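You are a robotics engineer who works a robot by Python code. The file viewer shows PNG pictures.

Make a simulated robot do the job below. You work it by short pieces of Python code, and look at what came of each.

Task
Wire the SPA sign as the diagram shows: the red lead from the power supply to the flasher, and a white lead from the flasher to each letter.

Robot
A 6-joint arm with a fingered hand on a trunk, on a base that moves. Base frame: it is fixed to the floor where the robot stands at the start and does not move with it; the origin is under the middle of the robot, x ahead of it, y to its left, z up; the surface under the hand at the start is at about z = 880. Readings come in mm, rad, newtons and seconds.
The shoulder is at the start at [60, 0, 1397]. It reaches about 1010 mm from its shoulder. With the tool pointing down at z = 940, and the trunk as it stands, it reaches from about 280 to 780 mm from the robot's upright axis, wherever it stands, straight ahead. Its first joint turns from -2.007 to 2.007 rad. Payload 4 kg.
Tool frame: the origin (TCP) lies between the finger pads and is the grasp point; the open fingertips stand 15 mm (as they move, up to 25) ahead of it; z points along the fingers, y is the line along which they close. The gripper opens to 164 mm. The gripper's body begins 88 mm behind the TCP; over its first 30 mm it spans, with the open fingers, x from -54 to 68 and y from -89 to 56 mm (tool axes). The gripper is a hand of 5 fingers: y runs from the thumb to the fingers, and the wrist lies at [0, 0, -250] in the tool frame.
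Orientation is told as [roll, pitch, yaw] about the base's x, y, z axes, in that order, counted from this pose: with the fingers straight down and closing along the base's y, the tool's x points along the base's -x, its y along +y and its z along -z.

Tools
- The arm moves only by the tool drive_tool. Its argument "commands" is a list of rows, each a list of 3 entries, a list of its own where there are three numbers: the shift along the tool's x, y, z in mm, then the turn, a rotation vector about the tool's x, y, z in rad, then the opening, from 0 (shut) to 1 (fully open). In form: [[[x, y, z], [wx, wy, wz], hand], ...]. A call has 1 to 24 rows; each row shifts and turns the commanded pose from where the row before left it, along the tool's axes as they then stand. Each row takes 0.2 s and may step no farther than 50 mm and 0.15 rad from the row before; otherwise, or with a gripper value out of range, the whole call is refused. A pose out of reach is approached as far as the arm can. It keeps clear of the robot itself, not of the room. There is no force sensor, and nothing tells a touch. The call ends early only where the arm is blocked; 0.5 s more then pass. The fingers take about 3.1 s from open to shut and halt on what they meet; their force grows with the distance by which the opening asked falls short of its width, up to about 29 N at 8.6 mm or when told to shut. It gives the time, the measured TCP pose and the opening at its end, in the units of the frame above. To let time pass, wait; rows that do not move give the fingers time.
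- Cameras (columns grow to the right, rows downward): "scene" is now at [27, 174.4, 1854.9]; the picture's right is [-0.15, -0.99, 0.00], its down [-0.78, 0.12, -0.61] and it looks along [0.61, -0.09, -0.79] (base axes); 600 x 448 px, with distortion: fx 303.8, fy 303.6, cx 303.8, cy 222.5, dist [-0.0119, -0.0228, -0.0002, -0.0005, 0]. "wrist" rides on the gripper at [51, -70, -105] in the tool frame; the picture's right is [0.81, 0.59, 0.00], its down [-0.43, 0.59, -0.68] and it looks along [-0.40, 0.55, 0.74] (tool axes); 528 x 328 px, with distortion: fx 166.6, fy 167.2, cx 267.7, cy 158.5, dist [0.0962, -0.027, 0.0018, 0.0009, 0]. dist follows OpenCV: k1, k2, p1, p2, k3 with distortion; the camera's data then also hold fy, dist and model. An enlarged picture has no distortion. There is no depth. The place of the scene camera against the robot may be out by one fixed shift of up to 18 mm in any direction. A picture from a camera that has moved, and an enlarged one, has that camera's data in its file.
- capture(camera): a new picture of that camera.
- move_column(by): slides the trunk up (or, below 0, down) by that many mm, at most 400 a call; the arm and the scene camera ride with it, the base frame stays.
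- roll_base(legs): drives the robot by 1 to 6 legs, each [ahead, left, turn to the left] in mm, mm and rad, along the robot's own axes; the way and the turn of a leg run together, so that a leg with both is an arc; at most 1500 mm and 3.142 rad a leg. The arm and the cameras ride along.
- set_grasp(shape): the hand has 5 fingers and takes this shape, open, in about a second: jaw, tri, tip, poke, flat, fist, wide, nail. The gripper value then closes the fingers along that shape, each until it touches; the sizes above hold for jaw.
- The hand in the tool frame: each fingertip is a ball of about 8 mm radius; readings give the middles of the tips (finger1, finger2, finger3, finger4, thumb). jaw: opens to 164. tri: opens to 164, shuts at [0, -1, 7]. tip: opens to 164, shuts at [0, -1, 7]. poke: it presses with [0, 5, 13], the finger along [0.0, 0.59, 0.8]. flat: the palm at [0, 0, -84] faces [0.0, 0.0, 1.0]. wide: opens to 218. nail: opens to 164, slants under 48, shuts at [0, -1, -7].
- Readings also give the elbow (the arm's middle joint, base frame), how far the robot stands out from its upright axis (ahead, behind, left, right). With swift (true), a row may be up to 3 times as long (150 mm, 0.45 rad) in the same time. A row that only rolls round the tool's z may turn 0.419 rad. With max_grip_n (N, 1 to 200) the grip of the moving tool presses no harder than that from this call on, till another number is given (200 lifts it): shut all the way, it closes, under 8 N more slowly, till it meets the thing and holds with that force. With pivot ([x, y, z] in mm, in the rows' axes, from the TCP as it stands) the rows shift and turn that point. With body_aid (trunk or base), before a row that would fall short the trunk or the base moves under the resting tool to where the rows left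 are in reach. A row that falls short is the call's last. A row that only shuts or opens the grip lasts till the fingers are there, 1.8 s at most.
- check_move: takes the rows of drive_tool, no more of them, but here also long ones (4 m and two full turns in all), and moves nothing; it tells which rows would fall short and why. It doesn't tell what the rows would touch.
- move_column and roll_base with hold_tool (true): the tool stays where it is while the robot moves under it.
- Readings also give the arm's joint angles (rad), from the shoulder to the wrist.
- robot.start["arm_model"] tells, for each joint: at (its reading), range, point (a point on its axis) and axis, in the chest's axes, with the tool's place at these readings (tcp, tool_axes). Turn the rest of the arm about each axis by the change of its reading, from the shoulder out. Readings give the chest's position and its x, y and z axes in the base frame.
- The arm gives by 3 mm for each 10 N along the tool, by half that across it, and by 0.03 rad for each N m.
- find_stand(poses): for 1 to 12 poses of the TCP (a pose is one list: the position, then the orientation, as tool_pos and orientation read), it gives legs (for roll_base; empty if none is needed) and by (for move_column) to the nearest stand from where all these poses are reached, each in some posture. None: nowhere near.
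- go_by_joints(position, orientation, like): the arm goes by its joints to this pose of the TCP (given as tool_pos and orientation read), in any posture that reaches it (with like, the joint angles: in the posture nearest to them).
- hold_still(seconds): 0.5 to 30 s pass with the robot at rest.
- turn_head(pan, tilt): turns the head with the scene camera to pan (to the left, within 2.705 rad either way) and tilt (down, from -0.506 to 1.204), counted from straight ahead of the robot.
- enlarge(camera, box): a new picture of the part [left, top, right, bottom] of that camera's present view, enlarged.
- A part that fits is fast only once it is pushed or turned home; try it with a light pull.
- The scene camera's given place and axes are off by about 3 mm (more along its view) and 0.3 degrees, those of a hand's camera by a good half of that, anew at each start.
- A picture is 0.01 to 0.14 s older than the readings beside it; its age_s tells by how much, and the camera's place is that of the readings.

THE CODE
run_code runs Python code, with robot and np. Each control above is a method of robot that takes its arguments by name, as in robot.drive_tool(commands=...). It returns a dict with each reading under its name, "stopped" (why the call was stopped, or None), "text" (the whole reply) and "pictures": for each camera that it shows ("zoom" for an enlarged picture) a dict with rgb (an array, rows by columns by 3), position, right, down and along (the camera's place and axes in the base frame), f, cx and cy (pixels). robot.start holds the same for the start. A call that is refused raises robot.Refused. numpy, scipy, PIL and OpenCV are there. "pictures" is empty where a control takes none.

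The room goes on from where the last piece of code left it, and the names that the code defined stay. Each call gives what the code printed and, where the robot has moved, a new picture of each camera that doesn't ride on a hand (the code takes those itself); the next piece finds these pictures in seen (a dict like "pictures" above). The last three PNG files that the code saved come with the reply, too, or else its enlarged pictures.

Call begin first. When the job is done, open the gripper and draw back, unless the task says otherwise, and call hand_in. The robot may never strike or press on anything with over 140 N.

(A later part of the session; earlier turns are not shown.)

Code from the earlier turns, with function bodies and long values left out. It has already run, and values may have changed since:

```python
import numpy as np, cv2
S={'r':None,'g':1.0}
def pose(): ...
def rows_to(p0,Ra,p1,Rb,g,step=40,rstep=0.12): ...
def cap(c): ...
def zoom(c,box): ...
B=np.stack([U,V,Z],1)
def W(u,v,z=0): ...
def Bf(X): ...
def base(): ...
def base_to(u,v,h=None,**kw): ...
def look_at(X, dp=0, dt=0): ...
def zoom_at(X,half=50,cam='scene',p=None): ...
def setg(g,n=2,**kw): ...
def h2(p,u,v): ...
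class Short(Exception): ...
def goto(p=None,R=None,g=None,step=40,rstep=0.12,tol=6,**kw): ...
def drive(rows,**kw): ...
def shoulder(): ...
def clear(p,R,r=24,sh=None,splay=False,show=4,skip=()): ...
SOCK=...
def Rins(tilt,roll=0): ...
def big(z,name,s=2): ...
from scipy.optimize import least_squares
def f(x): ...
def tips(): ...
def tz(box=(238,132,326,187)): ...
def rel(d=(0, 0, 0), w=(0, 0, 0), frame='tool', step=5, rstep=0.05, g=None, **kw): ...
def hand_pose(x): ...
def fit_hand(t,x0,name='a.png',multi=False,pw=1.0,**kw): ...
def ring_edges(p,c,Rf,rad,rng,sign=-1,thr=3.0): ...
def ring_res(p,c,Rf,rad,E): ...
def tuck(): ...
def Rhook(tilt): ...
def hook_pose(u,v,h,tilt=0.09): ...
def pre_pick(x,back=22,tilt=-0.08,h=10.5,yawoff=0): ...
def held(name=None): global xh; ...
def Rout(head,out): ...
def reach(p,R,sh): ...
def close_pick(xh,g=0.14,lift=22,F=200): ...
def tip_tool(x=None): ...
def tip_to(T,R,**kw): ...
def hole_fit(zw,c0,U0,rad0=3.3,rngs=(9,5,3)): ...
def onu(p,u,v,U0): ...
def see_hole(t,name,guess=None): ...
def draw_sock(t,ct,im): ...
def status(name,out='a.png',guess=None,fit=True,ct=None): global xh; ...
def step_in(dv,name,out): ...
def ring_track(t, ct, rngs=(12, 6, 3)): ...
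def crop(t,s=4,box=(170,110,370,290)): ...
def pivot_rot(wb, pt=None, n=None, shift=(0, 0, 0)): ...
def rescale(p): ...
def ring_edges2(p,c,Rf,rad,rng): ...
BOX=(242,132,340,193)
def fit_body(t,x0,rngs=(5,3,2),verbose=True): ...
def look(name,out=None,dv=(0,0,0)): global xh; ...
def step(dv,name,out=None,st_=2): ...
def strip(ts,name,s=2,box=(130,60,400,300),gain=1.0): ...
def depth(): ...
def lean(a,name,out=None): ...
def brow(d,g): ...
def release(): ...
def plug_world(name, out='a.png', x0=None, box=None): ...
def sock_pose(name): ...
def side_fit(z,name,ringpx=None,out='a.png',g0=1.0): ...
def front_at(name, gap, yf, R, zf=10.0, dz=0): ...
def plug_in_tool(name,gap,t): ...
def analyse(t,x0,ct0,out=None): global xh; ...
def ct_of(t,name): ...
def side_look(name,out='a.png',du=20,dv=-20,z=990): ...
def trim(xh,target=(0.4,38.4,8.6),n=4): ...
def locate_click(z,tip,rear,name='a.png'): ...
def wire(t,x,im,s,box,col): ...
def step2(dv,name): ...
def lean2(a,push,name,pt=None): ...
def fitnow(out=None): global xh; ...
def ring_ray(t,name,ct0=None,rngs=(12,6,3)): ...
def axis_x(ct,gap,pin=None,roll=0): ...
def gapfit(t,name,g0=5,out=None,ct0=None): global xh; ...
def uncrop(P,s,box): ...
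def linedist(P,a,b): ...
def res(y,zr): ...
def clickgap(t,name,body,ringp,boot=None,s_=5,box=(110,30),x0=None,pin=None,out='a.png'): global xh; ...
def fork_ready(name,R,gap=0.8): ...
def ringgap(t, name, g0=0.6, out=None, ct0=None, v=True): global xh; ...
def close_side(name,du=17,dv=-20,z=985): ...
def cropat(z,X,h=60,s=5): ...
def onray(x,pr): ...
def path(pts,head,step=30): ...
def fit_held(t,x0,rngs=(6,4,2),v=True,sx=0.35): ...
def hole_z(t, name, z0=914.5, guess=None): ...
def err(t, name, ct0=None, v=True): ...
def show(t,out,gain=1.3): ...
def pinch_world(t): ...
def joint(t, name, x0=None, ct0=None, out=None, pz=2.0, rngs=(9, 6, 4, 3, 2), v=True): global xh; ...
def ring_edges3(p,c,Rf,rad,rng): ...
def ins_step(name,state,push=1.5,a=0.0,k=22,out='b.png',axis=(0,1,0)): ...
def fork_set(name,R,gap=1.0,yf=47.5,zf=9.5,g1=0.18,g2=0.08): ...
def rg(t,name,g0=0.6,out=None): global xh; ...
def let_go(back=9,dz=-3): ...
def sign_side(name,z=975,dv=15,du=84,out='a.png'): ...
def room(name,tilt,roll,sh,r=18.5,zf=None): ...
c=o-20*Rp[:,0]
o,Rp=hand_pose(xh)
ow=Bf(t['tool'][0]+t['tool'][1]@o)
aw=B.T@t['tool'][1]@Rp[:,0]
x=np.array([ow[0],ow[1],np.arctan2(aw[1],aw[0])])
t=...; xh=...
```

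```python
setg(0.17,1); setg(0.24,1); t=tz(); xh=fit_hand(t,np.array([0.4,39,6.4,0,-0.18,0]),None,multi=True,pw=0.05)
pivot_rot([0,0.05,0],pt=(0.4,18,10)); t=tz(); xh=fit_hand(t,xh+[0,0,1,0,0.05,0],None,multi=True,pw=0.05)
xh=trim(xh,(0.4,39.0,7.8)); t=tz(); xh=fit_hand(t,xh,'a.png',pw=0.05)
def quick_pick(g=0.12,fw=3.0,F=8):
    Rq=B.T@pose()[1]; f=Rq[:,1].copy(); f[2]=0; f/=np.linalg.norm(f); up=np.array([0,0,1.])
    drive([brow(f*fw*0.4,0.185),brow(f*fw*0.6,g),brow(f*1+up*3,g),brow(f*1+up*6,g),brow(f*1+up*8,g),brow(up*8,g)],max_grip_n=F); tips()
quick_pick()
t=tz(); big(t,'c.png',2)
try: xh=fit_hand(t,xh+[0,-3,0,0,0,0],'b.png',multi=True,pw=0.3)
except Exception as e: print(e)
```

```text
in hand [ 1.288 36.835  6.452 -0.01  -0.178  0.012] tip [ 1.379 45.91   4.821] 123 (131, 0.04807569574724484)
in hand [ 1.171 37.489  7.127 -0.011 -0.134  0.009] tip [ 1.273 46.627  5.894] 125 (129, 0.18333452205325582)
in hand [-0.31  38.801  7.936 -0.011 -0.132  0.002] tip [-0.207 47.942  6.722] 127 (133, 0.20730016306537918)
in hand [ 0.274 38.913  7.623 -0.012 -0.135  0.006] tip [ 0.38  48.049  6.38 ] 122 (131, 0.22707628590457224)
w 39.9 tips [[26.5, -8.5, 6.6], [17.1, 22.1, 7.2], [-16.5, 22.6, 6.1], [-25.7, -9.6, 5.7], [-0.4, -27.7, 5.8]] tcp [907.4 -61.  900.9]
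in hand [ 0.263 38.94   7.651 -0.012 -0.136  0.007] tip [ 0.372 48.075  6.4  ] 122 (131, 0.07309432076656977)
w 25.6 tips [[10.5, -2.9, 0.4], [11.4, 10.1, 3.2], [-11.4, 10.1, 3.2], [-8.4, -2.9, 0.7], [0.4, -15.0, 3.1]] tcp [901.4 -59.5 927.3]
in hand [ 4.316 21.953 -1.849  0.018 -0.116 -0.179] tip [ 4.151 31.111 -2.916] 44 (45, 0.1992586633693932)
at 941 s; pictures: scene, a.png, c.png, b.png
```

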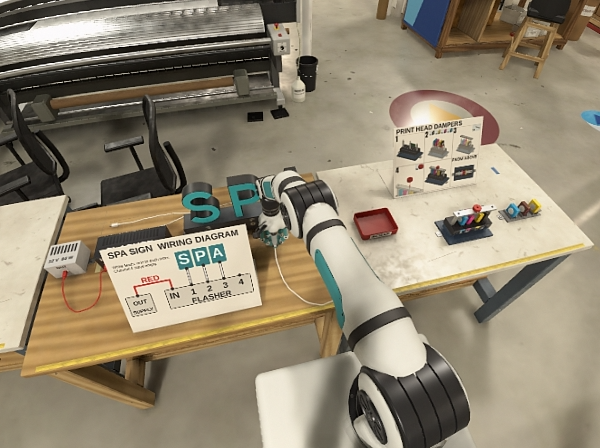

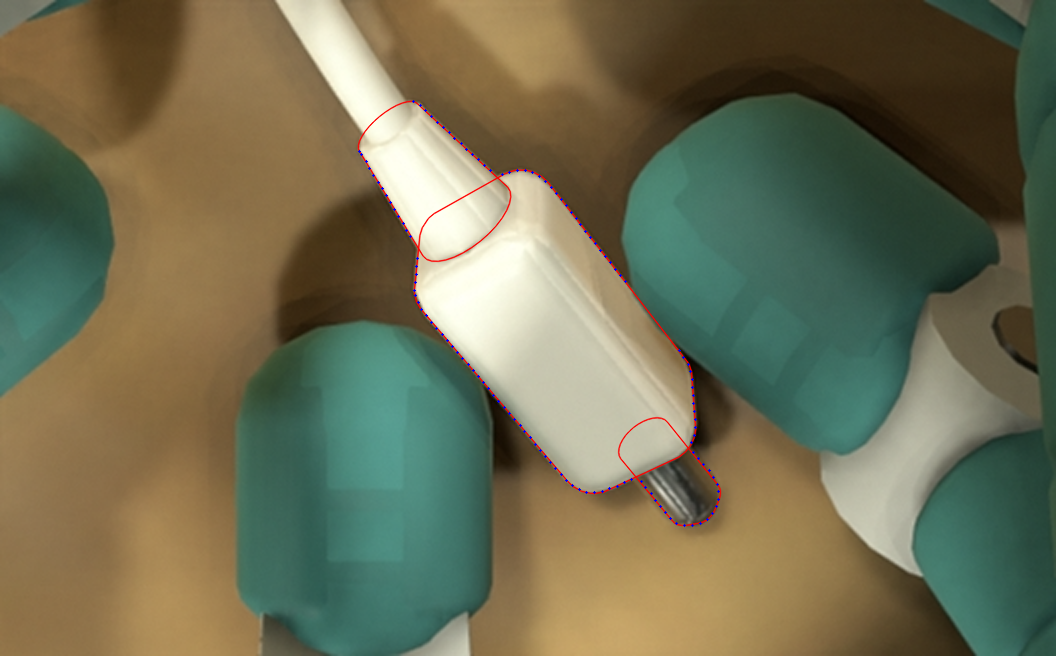

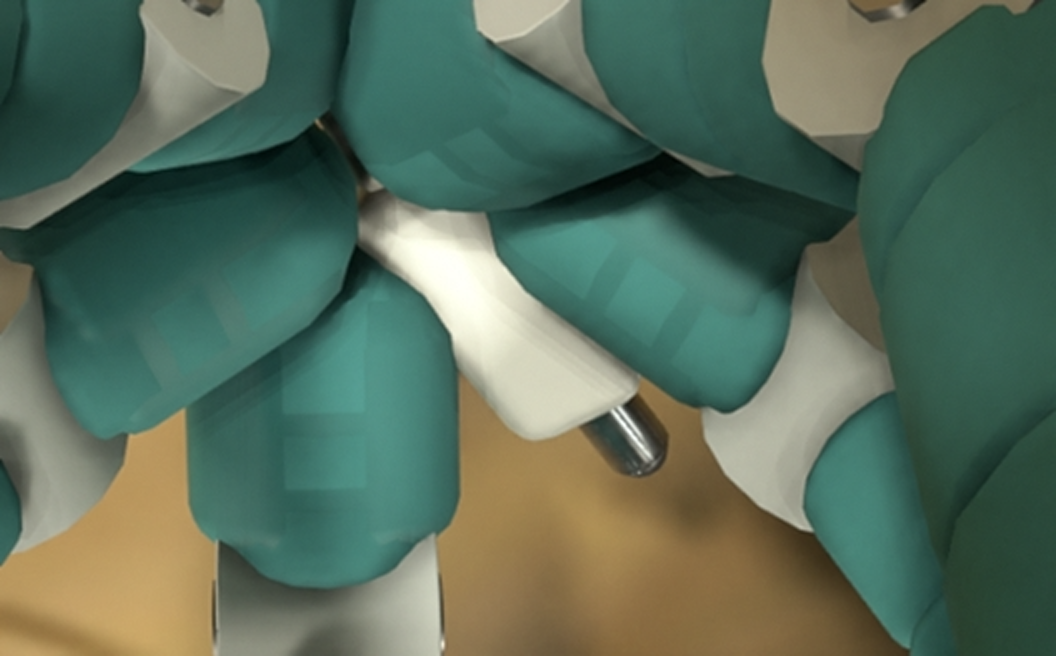

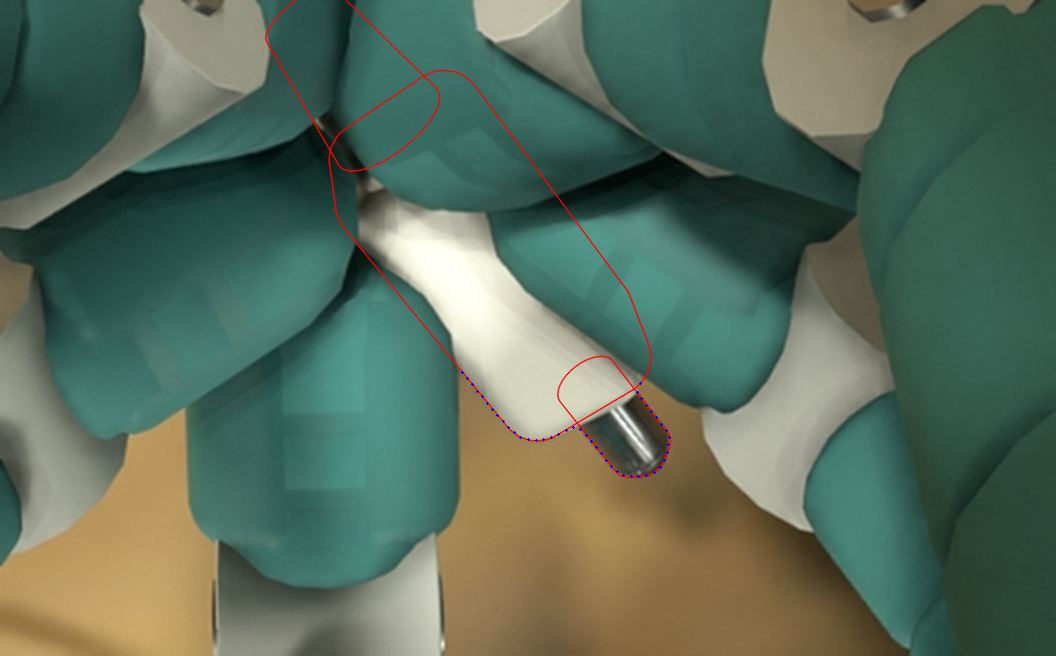

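```python
rel((0,0,-8),frame='bench',step=4); ts=[]
for F in (5,3,2):
    setg(0.12,3,max_grip_n=F); tips(); t=tz(); ts.append(t)
    if S['r']['gripper_width']<21: break
strip(ts,'a.png',s=2,box=(120,20,380,270))
```

```text
w 21.5 tips [[10.5, -4.2, 2.9], [11.3, 10.9, 4.3], [-11.7, 10.8, 5.8], [-9.4, -3.4, 3.3], [0.9, -13.9, 3.9]] tcp [901.9 -58.6 918.8]
w 19.3 tips [[16.9, -5.9, 7.2], [11.6, 17.4, 7.9], [-12.3, 16.3, 8.0], [-16.7, -5.7, 5.8], [-0.4, -17.0, 6.9]] tcp [901.9 -58.6 918.8]
at 944 s; pictures: scene, a.png
```

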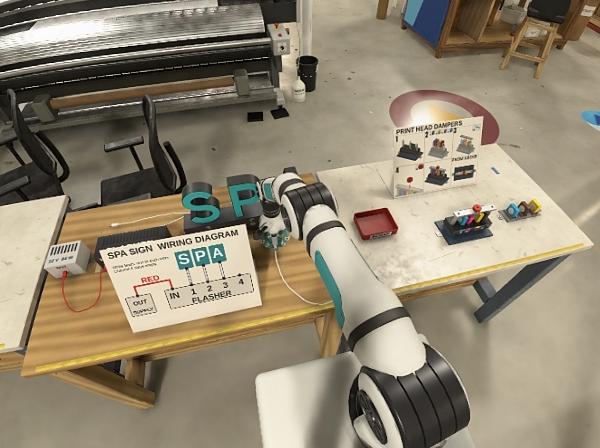

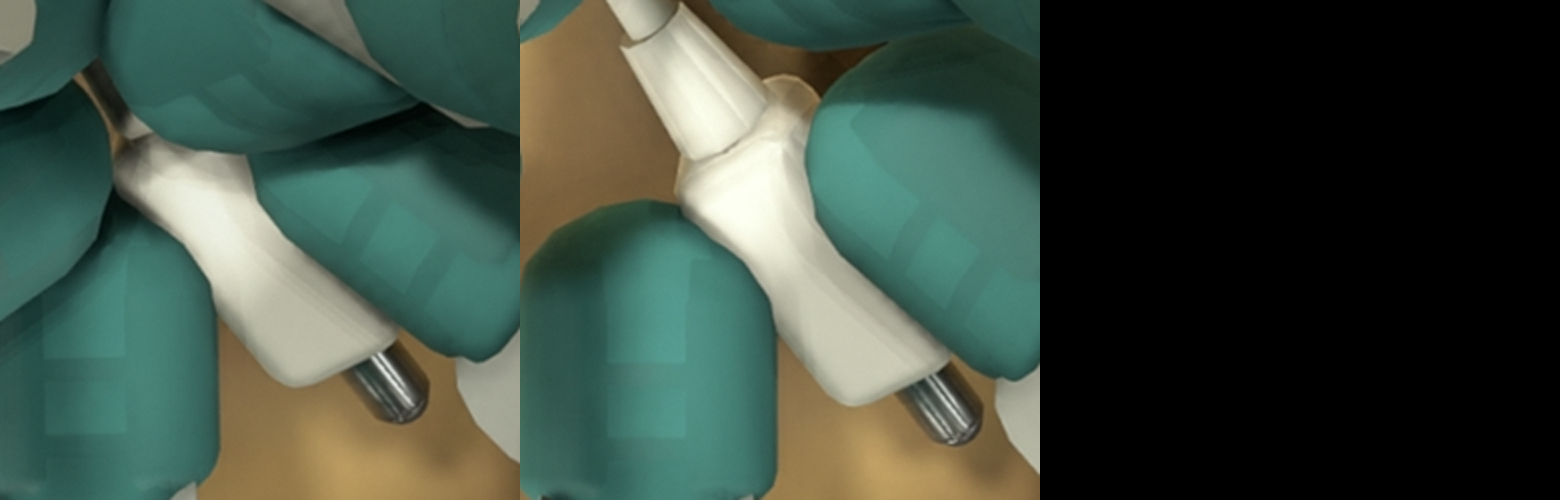

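```python
xh=fit_hand(t,np.array([0.4,36,9,0,-0.14,0]),'a.png',multi=True,pw=0.3)
rel((0,0,30),frame='bench',step=6); xh=held('b.png'); tips()
for u,v,z,tl,ro,bv in [(880,-60,980,0,0,55),(875,-200,990,0,0,-200),(875,-330,990,0,0,-330),(875,-400,1010,0,0,-400),(880,-460,1020,0,0,-460),(880,-400,1160,0,0,-400),(880,-520,1160,0,0.2,-600),(900,-530,1000,0.05,0.52,-750)]:
    print(u,v,z,clear(np.array([u,v,z]),Rins(tl,ro),19,np.array([1540,bv,1400.]))[:3],reach(np.array([u,v,z]),Rins(tl,ro),np.array([1540,bv,1400.])))
```

```text
in hand [ 1.361 34.618  8.587 -0.006 -0.172  0.014] tip [ 1.412 43.703  7.008] 87 (88, 0.11689979743557316)
in hand [ 1.632 32.066  7.49   0.004 -0.102  0.143] tip [ 1.598 41.24   6.553] 68 (80, 0.19277570045375628)
w 19.6 tips [[16.9, -5.9, 7.2], [12.2, 14.6, 6.5], [-11.6, 13.9, 7.1], [-16.7, -5.7, 5.8], [-0.4, -17.0, 6.9]] tcp [902.  -59.9 949.6]
880 -60 980 [('card', 'cam', 25.8), ('letters', 'palm', 47.2), ('sign', 'f3', 66.8)] (691, 'j6', 0.83)
875 -200 990 [('card', 'cam', 15.0), ('letters', 'palm', 42.2), ('sign', 'f3', 67.9)] (684, 'j6', 0.82)
875 -330 990 [('card', 'cam', 15.0), ('letters', 'palm', 42.2), ('sign', 'f3', 67.9)] (684, 'j6', 0.82)
875 -400 1010 [('card', 'cam', 5.1), ('letters', 'f3', 47.3), ('flasher', 'f2', 56.5)] (680, 'j6', 0.83)
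880 -460 1020 [('card', 'cam', -4.3), ('flasher', 'f2', 56.7), ('letters', 'f3', 80.5)] (673, 'j6', 0.83)
880 -400 1160 [('card', 'th', 50.1), ('letters', 'f3', 81.3), ('flasher', 'f2', 198.3)] (660, 'j6', 1.01)
880 -520 1160 [('card', 'th', 50.0), ('letters', 'f3', 155.3), ('flasher', 'f2', 193.1)] (661, 'j6', 1.01)
900 -530 1000 [('card', 'palm', 29.7), ('flasher', 'f2', 44.2), ('foot', 'f1', 95.1)] (661, 'j6', 0.74)
at 946 s; pictures: scene, a.png, b.png
```

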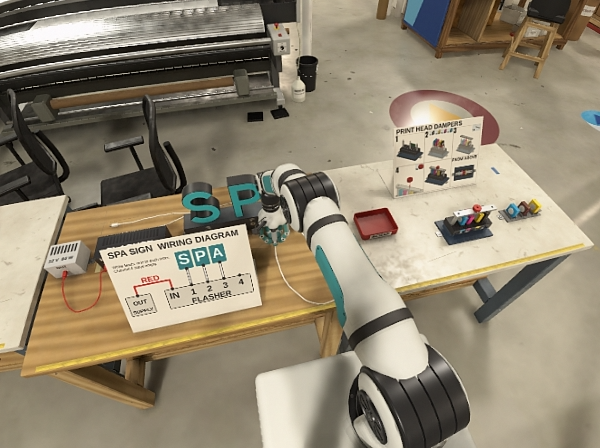

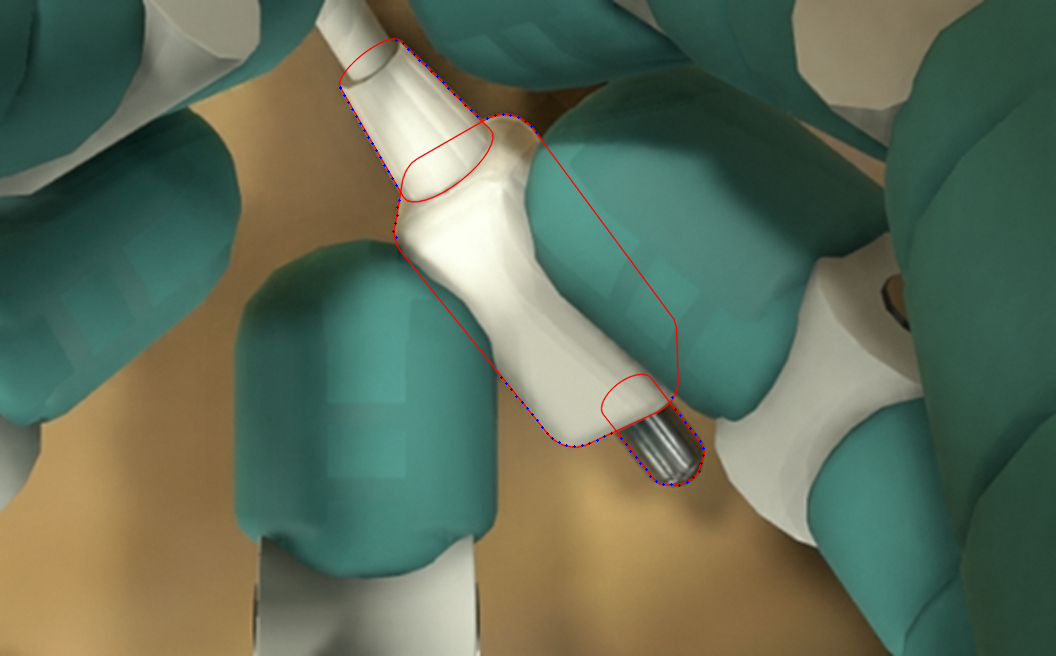

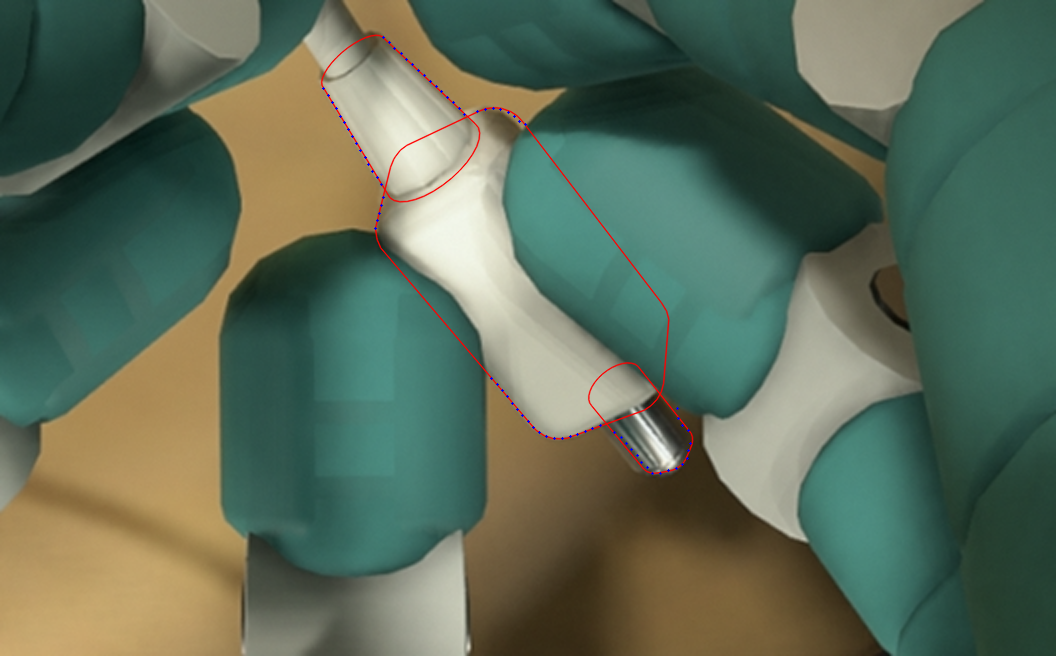

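```python
print(clear(np.array([885,-60,1060]),Rins(0),19,shoulder())[:2],clear(np.array([885,-60,1170]),Rins(0),19,shoulder())[:2])
goto(W(885,-45,1000),Rins(-0.03),step=15); goto(W(880,-45,1175),Rins(0),step=25)
look_at(W(950,-100,900)); 
base_to(base()[0],base()[1]-260); print(Bf(pose()[0]))
xh=held('b.png')
look_at(W(950,-100,900)); s=cap('scene'); big(s,'a.png',2)
```

```text
[('card', 'cam', 22.4), ('letters', 'f2', 57.0)] [('card', 'f1', 85.9), ('letters', 'f3', 89.9)]
base [1596.253 -204.696    3.136]
[ 879.727 -307.028 1175.8  ]
in hand [ 2.469 30.791  5.796  0.014 -0.075  0.227] tip [ 2.341 39.985  5.11 ] 44 (45, 0.18889143651267246)
at 957 s; pictures: scene, b.png, a.png
```

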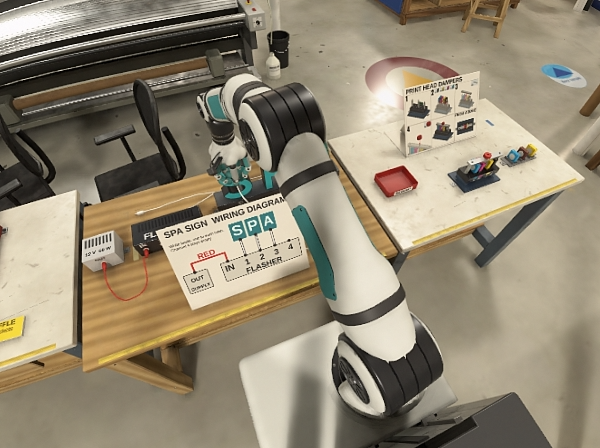

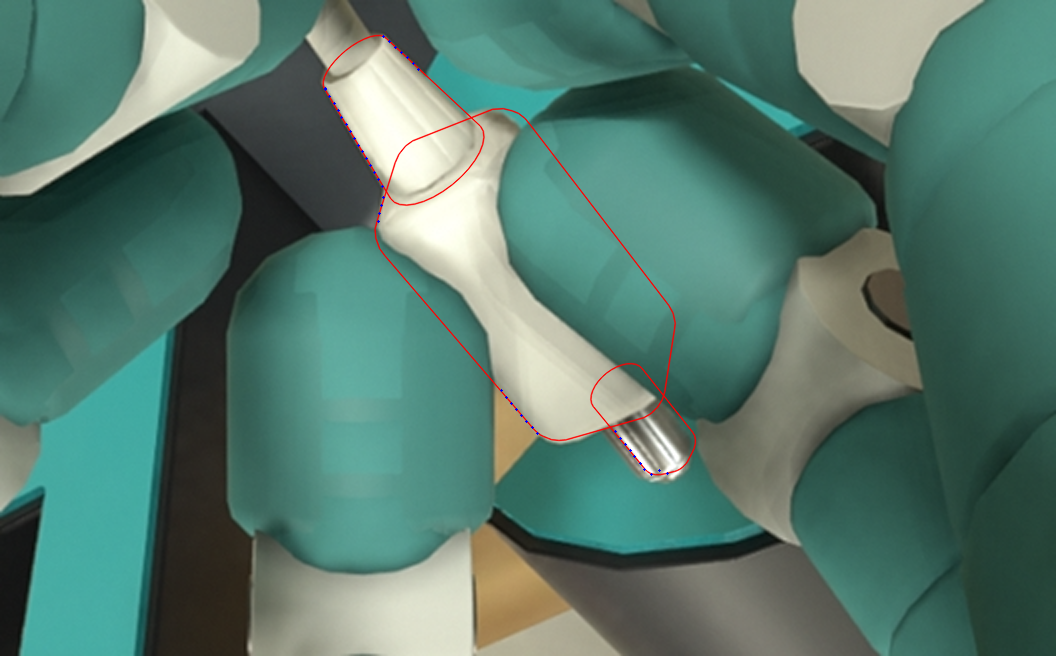

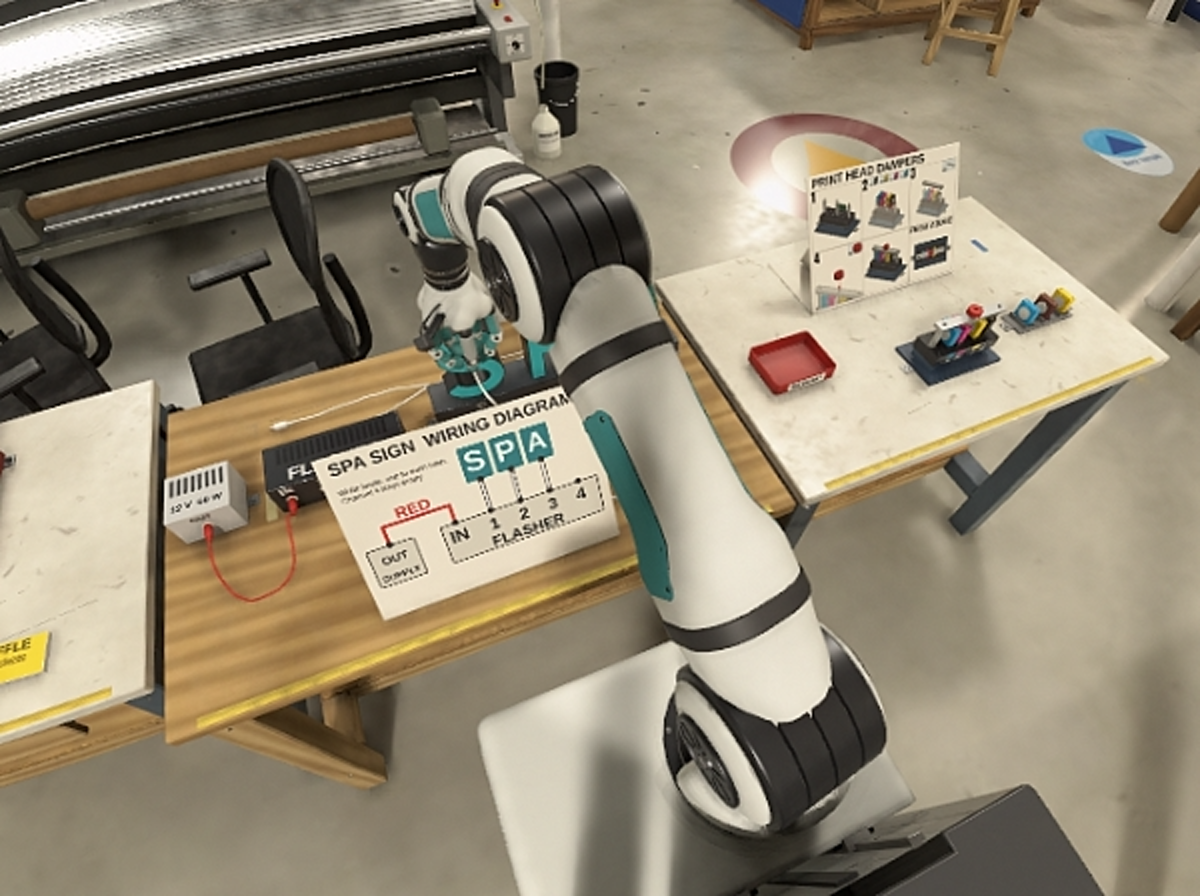

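```python
base_to(base()[0],base()[1]-340,hold_tool=True); print(Bf(pose()[0]))
look_at(W(950,-100,900)); s=cap('scene'); big(s,'a.png',2)
w=cap('wrist'); big(w,'b.png',2)
```

```text
base [1602.212 -550.068    3.139]
[ 880.647 -308.461 1175.8  ]
at 967 s; pictures: scene, a.png, b.png
```

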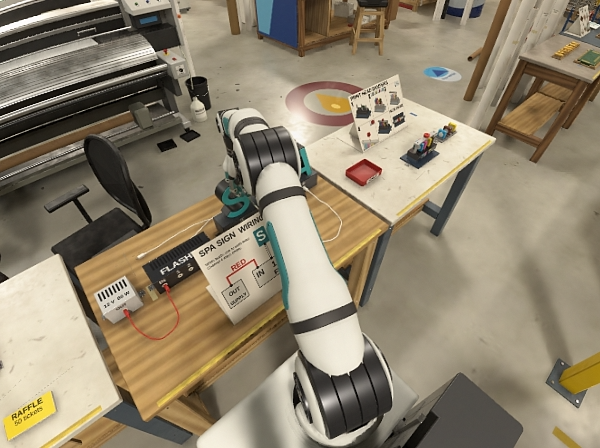

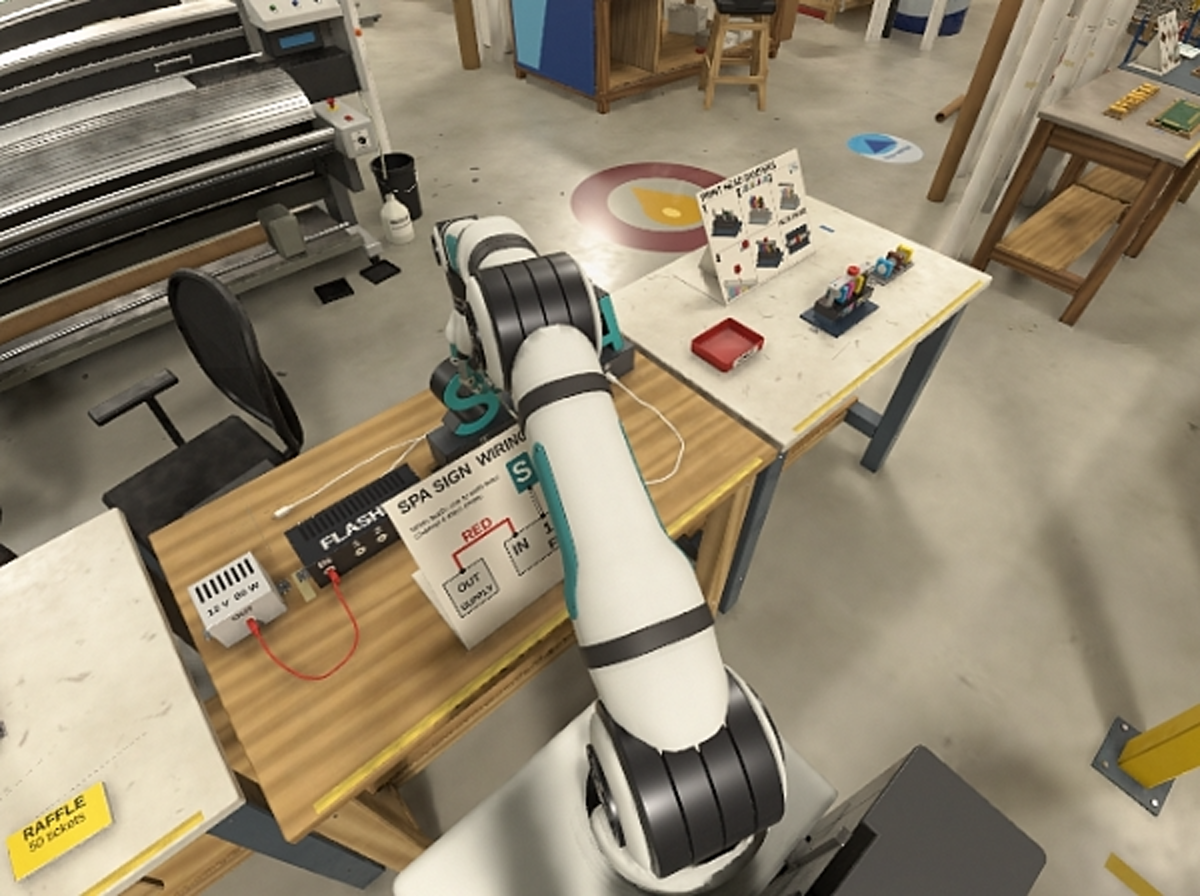

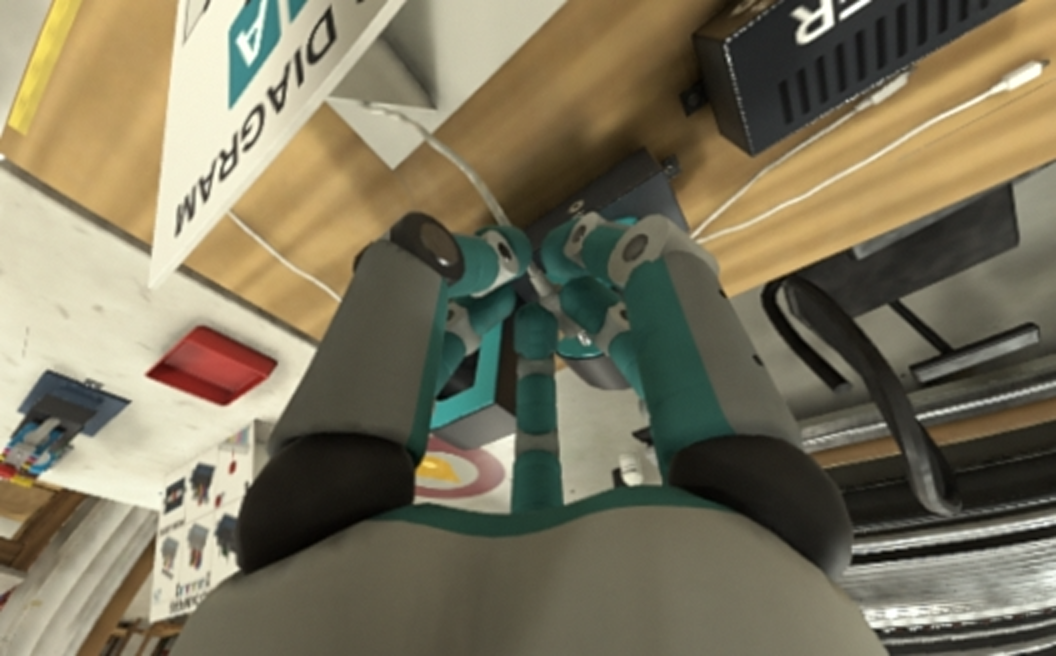

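```python
base_to(base()[0],base()[1]-230); print(Bf(pose()[0]))
RO=0.52
way=[(880,-545,1170,0,0),(880,-545,1150,0.0,0.3),(885,-540,1090,0.05,RO),(895,-535,1020,0.1,RO),(912,-527,960,0.15,RO),(915,-524,925,0.2,RO)]
sh=shoulder()
for a,b in zip(way[:-1],way[1:]):
    for s in (0.33,0.66,1):
        q=np.array(a)*(1-s)+np.array(b)*s; print(q.round(2),clear(q[:3],Rins(q[3],q[4]),19,sh)[:2],reach(q[:3],Rins(q[3],q[4]),sh))
w=cap('wrist'); big(w,'b.png',2); tips()
```

```text
base [1601.746 -780.8     -3.14 ]
[ 881.697 -541.752 1177.1  ]
[ 880.  -545.  1163.4    0.     0.1] [('card', 'th', 51.7), ('letters', 'f3', 175.9)] (692, 'j6', 1.07)
[ 880.  -545.  1156.8    0.     0.2] [('card', 'th', 48.4), ('letters', 'f3', 175.7)] (685, 'j6', 1.02)
[ 880.  -545.  1150.     0.     0.3] [('card', 'th', 45.0), ('letters', 'f3', 175.5)] (679, 'j6', 0.98)
[ 881.65 -543.35 1130.2     0.02    0.37] [('card', 'th', 32.6), ('flasher', 'f2', 162.3)] (671, 'j6', 0.92)
[ 883.3  -541.7  1110.4     0.03    0.45] [('card', 'th', 24.0), ('flasher', 'f2', 142.5)] (664, 'j6', 0.87)
[ 885.   -540.   1090.      0.05    0.52] [('card', 'th', 22.3), ('flasher', 'f2', 122.3)] (659, 'j6', 0.83)
[ 888.3  -538.35 1066.9     0.07    0.52] [('card', 'th', 21.1), ('flasher', 'f2', 100.5)] (656, 'j6', 0.78)
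[ 891.6  -536.7  1043.8     0.08    0.52] [('card', 'palm', 18.5), ('flasher', 'f2', 79.3)] (654, 'j6', 0.73)
[ 895.   -535.   1020.      0.1     0.52] [('card', 'palm', 21.2), ('flasher', 'f2', 58.8)] (652, 'j6', 0.68)
[ 900.61 -532.36 1000.2     0.12    0.52] [('card', 'palm', 23.9), ('flasher', 'f2', 45.7)] (649, 'j6', 0.64)
[ 906.22 -529.72  980.4     0.13    0.52] [('card', 'palm', 26.5), ('flasher', 'f2', 34.6)] (646, 'j6', 0.6)
[ 912.   -527.    960.      0.15    0.52] [('card', 'palm', 29.4), ('flasher', 'f2', 29.7)] (645, 'j6', 0.56)
[ 912.99 -526.01  948.45    0.17    0.52] [('flasher', 'f2', 27.3), ('card', 'palm', 29.1)] (645, 'j6', 0.53)
[ 913.98 -525.02  936.9     0.18    0.52] [('flasher', 'f2', 25.3), ('card', 'palm', 28.7)] (645, 'j6', 0.51)
[ 915.   -524.    925.      0.2     0.52] [('foot', 'f1', 18.7), ('table', 'f1', 20.6)] (646, 'j6', 0.48)
w 19.3 tips [[16.9, -5.9, 7.2], [10.4, 13.3, 5.6], [-10.6, 14.8, 7.0], [-16.7, -5.7, 5.8], [-0.4, -17.0, 6.9]] tcp [ 881.7 -541.8 1177.1]
at 969 s; pictures: scene, b.png
```

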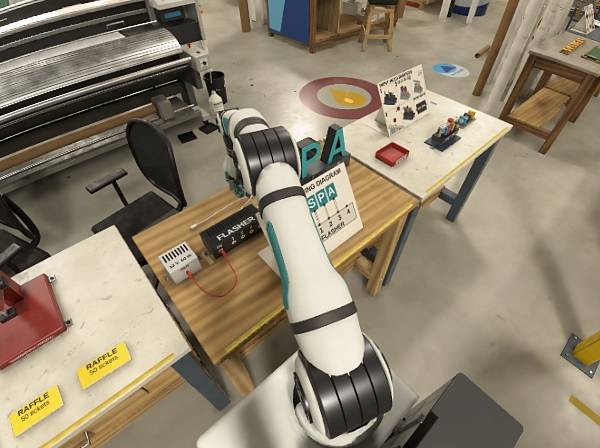

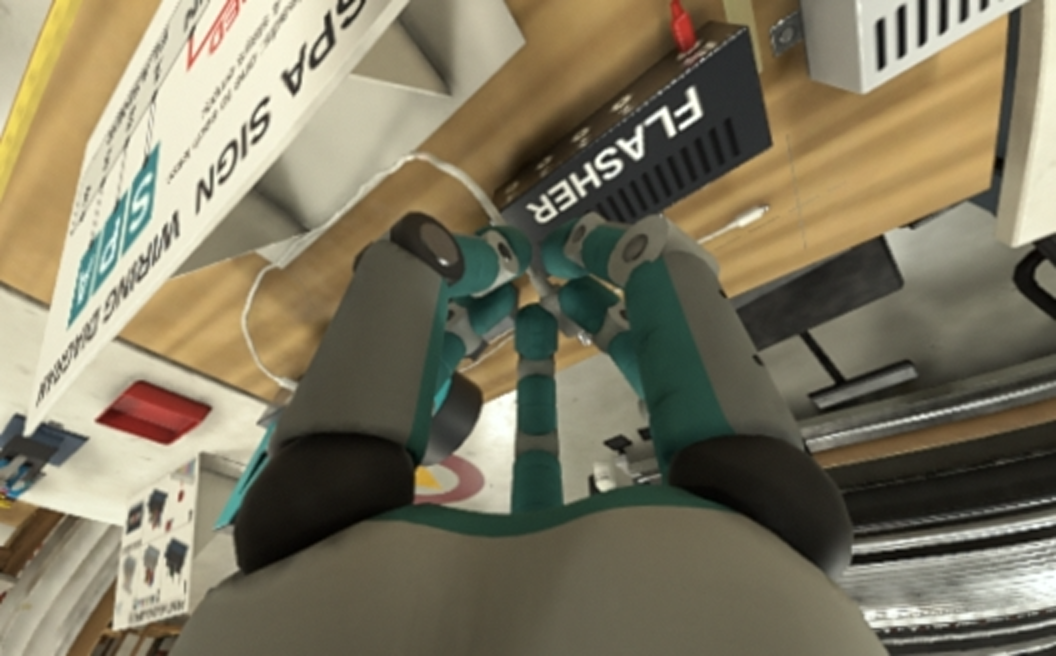

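```python
def ways(way,step=15):
    p0,Ra=pose(); rows=[]
    for q in way:
        pn=W(*q[:3]); Rn=Rins(q[3],q[4]); rows+=rows_to(p0,Ra,pn,Rn,S['g'],step,0.08); p0,Ra=pn,Rn
    r=drive(rows); e=np.linalg.norm(pose()[0]-p0)
    if e>6 or r.get('stopped'): raise Short(f'short {e:.1f} '+r['text'])
ways(way[1:5])
w=cap('wrist'); big(w,'a.png',2); tips()
ways([(913,-523,922,0.22,RO)],step=8)
t=tz(BOX); PINCH=np.array([0.6,18,10.8]); xh=fit_held(t,[0.7,33.3,8.5,0,-0.17,0],rngs=(8,6,4,2)); S['ct']=ct_of(t,'c3'); show(t,'b.png'); w=cap('wrist'); big(w,'c.png',2)
```

```text
w 19.2 tips [[16.9, -5.9, 7.2], [10.6, 15.4, 7.1], [-10.7, 14.2, 5.6], [-16.7, -5.7, 5.8], [-0.4, -17.0, 6.9]] tcp [ 911.3 -527.7  959.9]
held [ 0.865 32.851  7.558  0.01  -0.175 -0.013] tip [ 0.77  41.932  5.953] (65, 0.19501440521865598)
at 976 s; pictures: scene, a.png, b.png, c.png
```

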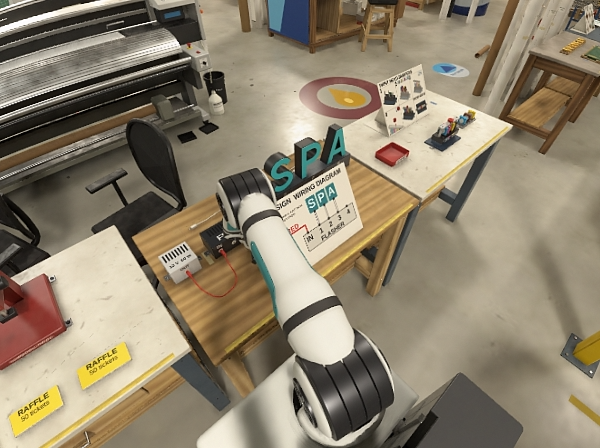

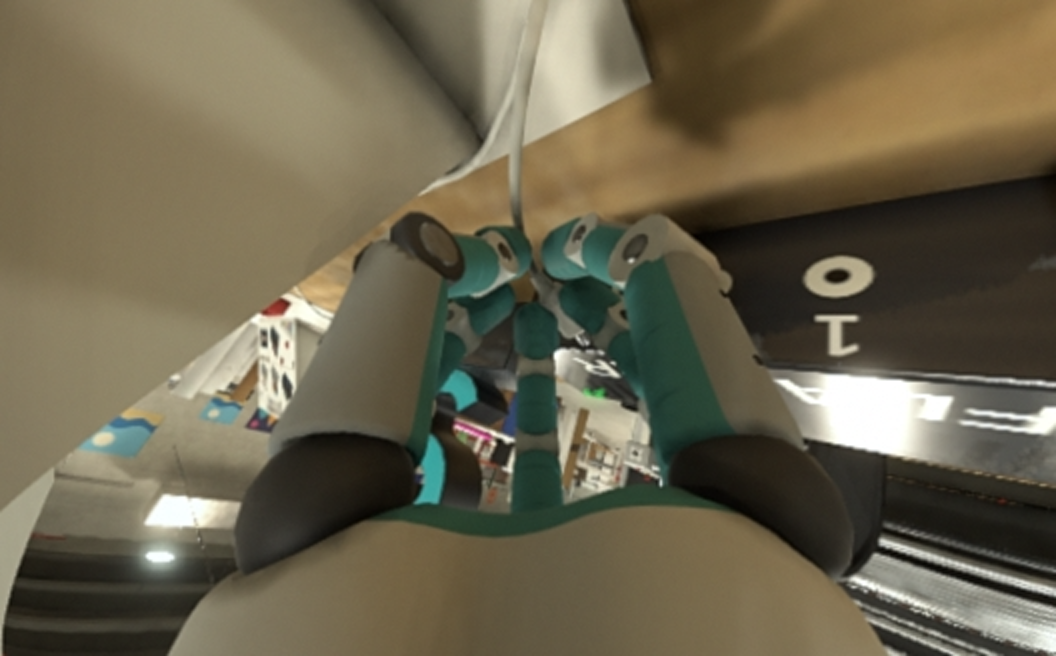

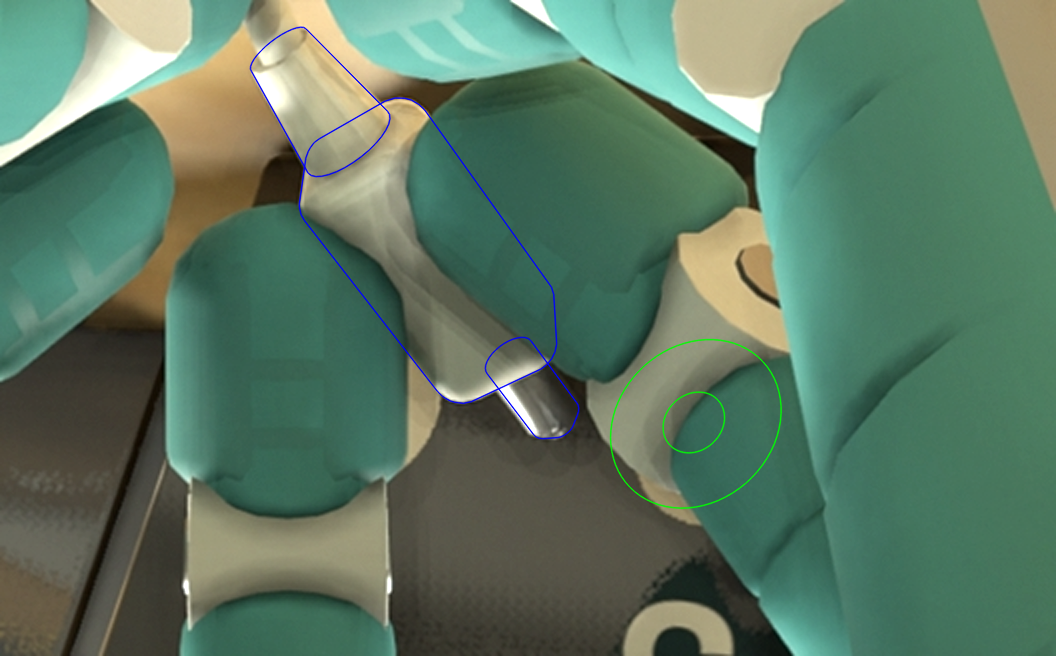

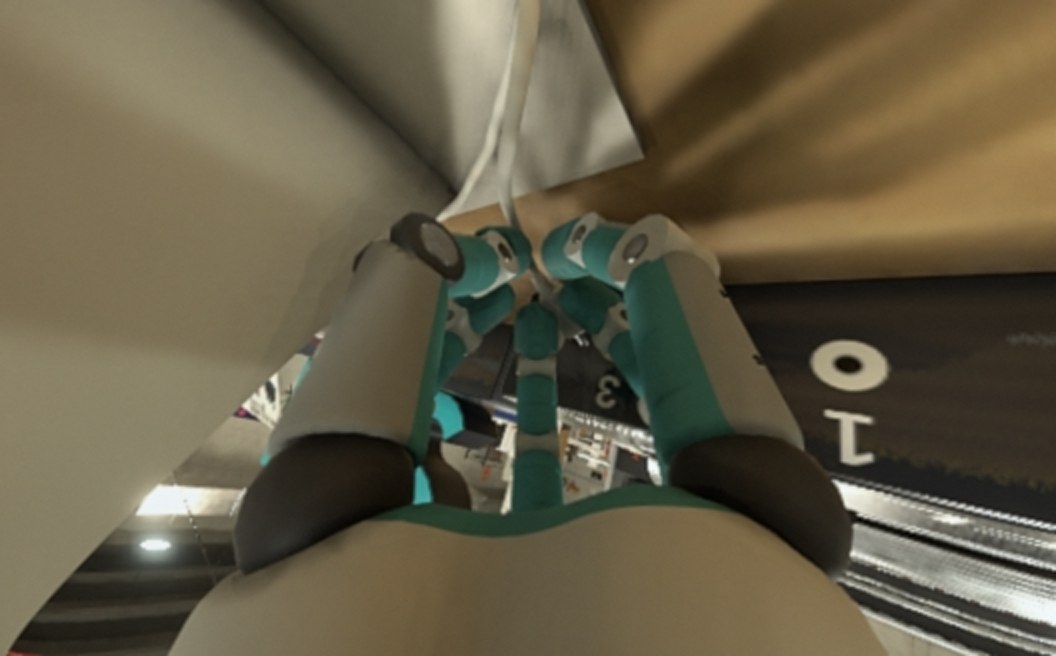

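```python
w=cap('wrist'); z1=zoom_at(W(*SOCK['c1']),45,'wrist',w); y,n,e=hole_fit(z1,np.array(SOCK['c1']),848,rngs=(25,15,9,5,3)); print('c1',y,n,e)
R=Rins(0.24,RO)
tip_to(np.array(SOCK['c3'])+[13,-3,0],R,step=4)
t=tz(BOX); xh=fit_held(t,xh); h,hz=hole_z(t,'c3',914.7)
S['ct']=t['tool'][1].T@(W(*h)-t['tool'][0]); show(t,'b.png'); p,Rr=pose(); print(clear(Bf(p),Rr,19,shoulder()))
w=cap('wrist'); big(w,'c.png',2)
```

```text
c1 [-613.626  915.797    3.255] 72 0.2489089502598481
held [ 0.865 32.897  7.343  0.022 -0.167  0.003] tip [ 0.665 41.988  5.811] (72, 0.24778733366940844)
hole [-525.5   914.89    3.31] 14 0.47 | at known height [ 847.37 -525.13  914.7 ]
[('table', 'f1', 6.3), ('foot', 'th', 11.2), ('flasher', 'f2', 15.2), ('card', 'wrist', 28.0)]
at 977 s; pictures: scene, b.png, c.png
```

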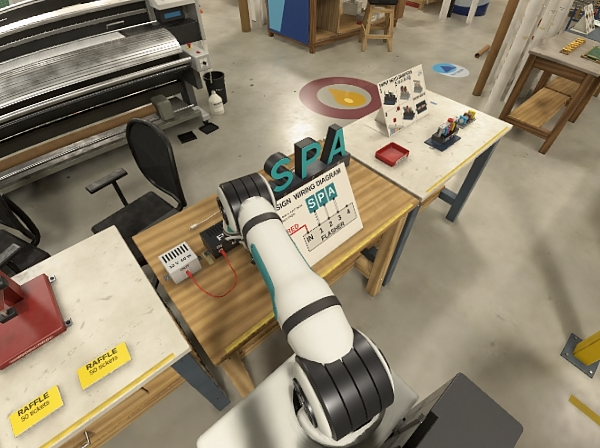

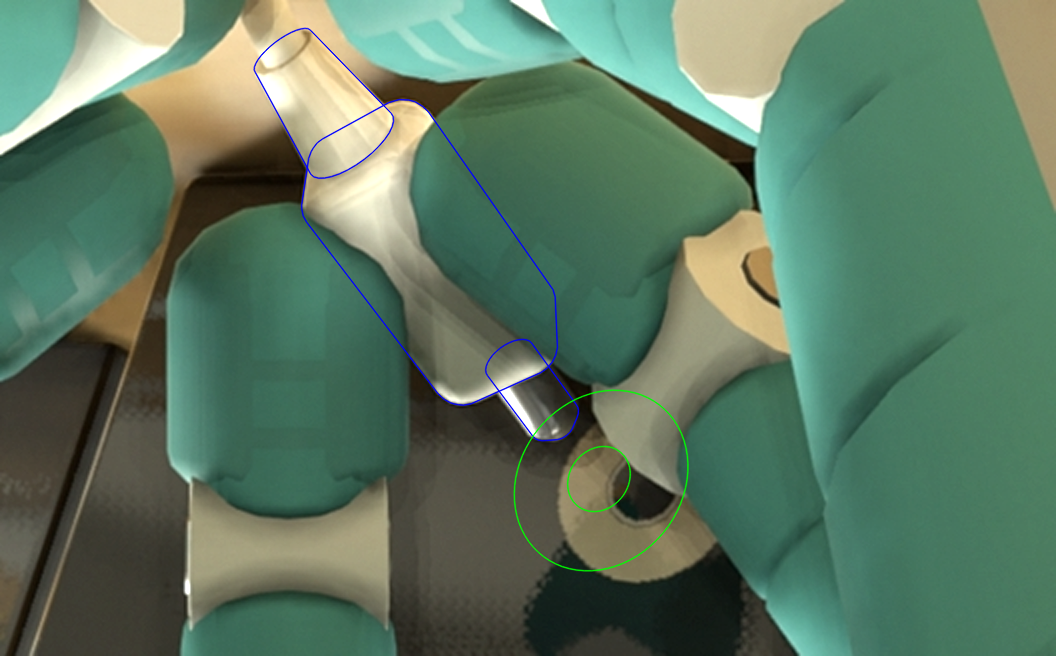

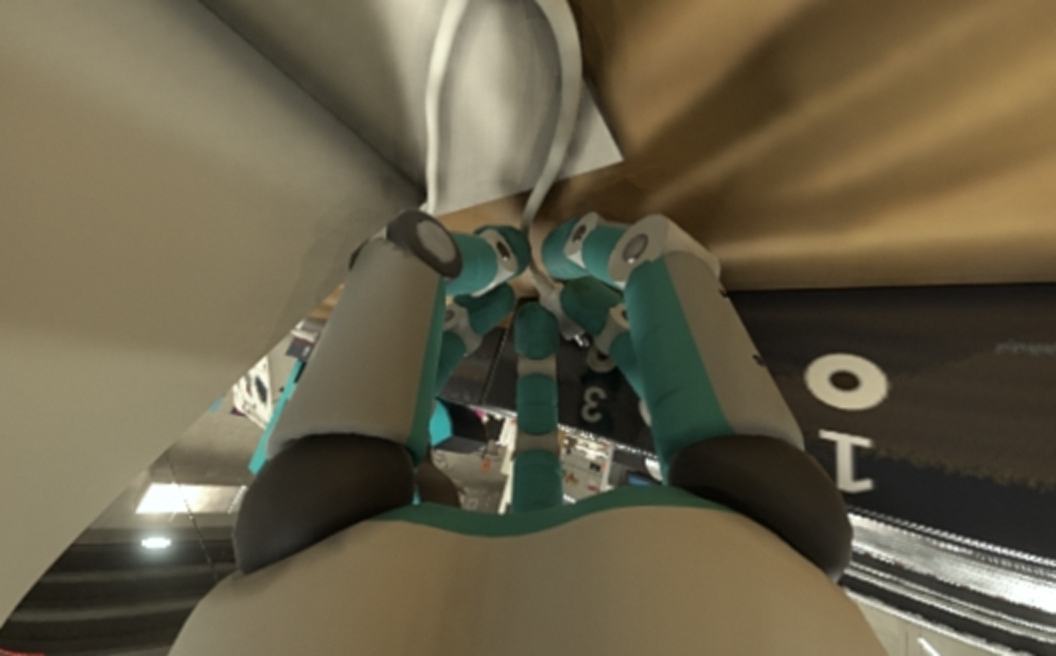

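```python
g=Bf(onu(*h2(t['world'],640,488),848)); print(g)
h,hz=hole_z(t,'c3',914.7,guess=g)
S['ct']=t['tool'][1].T@(W(*h)-t['tool'][0]); show(t,'b.png')
Rf=t['tool'][1].T@B; E=ring_edges3(t,S['ct'],Rf,9.1,5); E2=ring_edges(t,S['ct'],Rf,3.28,4,sign=1,thr=2.0)
s=least_squares(lambda c:np.r_[ring_res(t,c,Rf,9.1,E),ring_res(t,c,Rf,3.28,E2)],S['ct'],loss='cauchy',f_scale=0.5); print(len(E),len(E2),Bf(t['tool'][0]+t['tool'][1]@s.x))
w=cap('wrist'); z1=zoom_at(W(*SOCK['c1']),45,'wrist',w); y,n,e=hole_fit(z1,np.array(SOCK['c1']),848,rngs=(25,15,9,5,3)); print('c1',y,n,e,Bf(w['position']))
```

```text
[ 654.986 -755.706  915.424]
hole [-755.71  915.42    3.3 ] 0 0.0 | at known height [ 845.6  -758.05  914.7 ]
0 0 [ 848.    -755.706  915.424]
c1 [-616.486  915.025    3.253] 72 0.2948264004345148 [ 995.058 -612.033  959.8  ]
at 977 s; pictures: b.png
```

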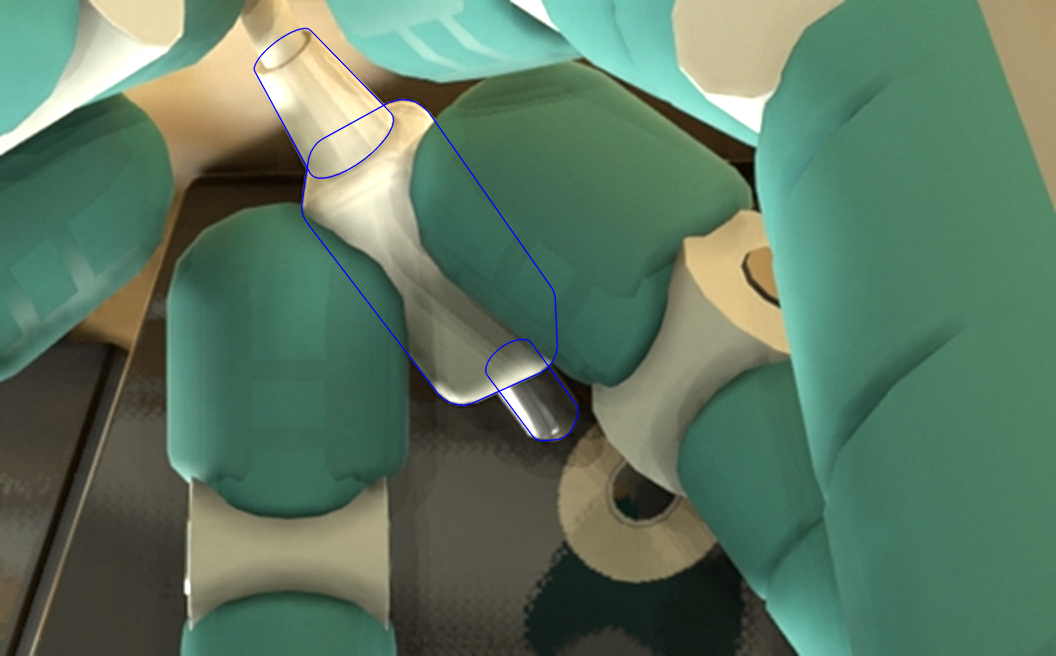

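```python
g=onu(*h2(t['world'],640,488),848); print(g)
h,hz=hole_z(t,'c3',914.7,guess=g)
S['ct']=t['tool'][1].T@(W(*h)-t['tool'][0]); show(t,'b.png')
Rf=t['tool'][1].T@B; E=ring_edges3(t,S['ct'],Rf,9.1,5); E2=ring_edges(t,S['ct'],Rf,3.28,4,sign=1,thr=2.0)
s=least_squares(lambda c:np.r_[ring_res(t,c,Rf,9.1,E),ring_res(t,c,Rf,3.28,E2)],S['ct'],loss='cauchy',f_scale=0.5); print(len(E),len(E2),Bf(t['tool'][0]+t['tool'][1]@s.x))
print('tip',Bf(t['tool'][0]+t['tool'][1]@tip_tool()),'tcp',Bf(t['tool'][0]),Bf(pose()[0]))
```

```text
[ 848.    -530.089  915.424]
hole [-530.51  915.26    3.24] 33 0.25 | at known height [ 846.15 -529.48  914.7 ]
15 33 [ 845.965 -529.376  914.672]
tip [ 860.069 -527.707  914.352] tcp [ 902.243 -525.104  910.916] [ 903.178 -523.243  910.9  ]
at 977 s; pictures: b.png
```

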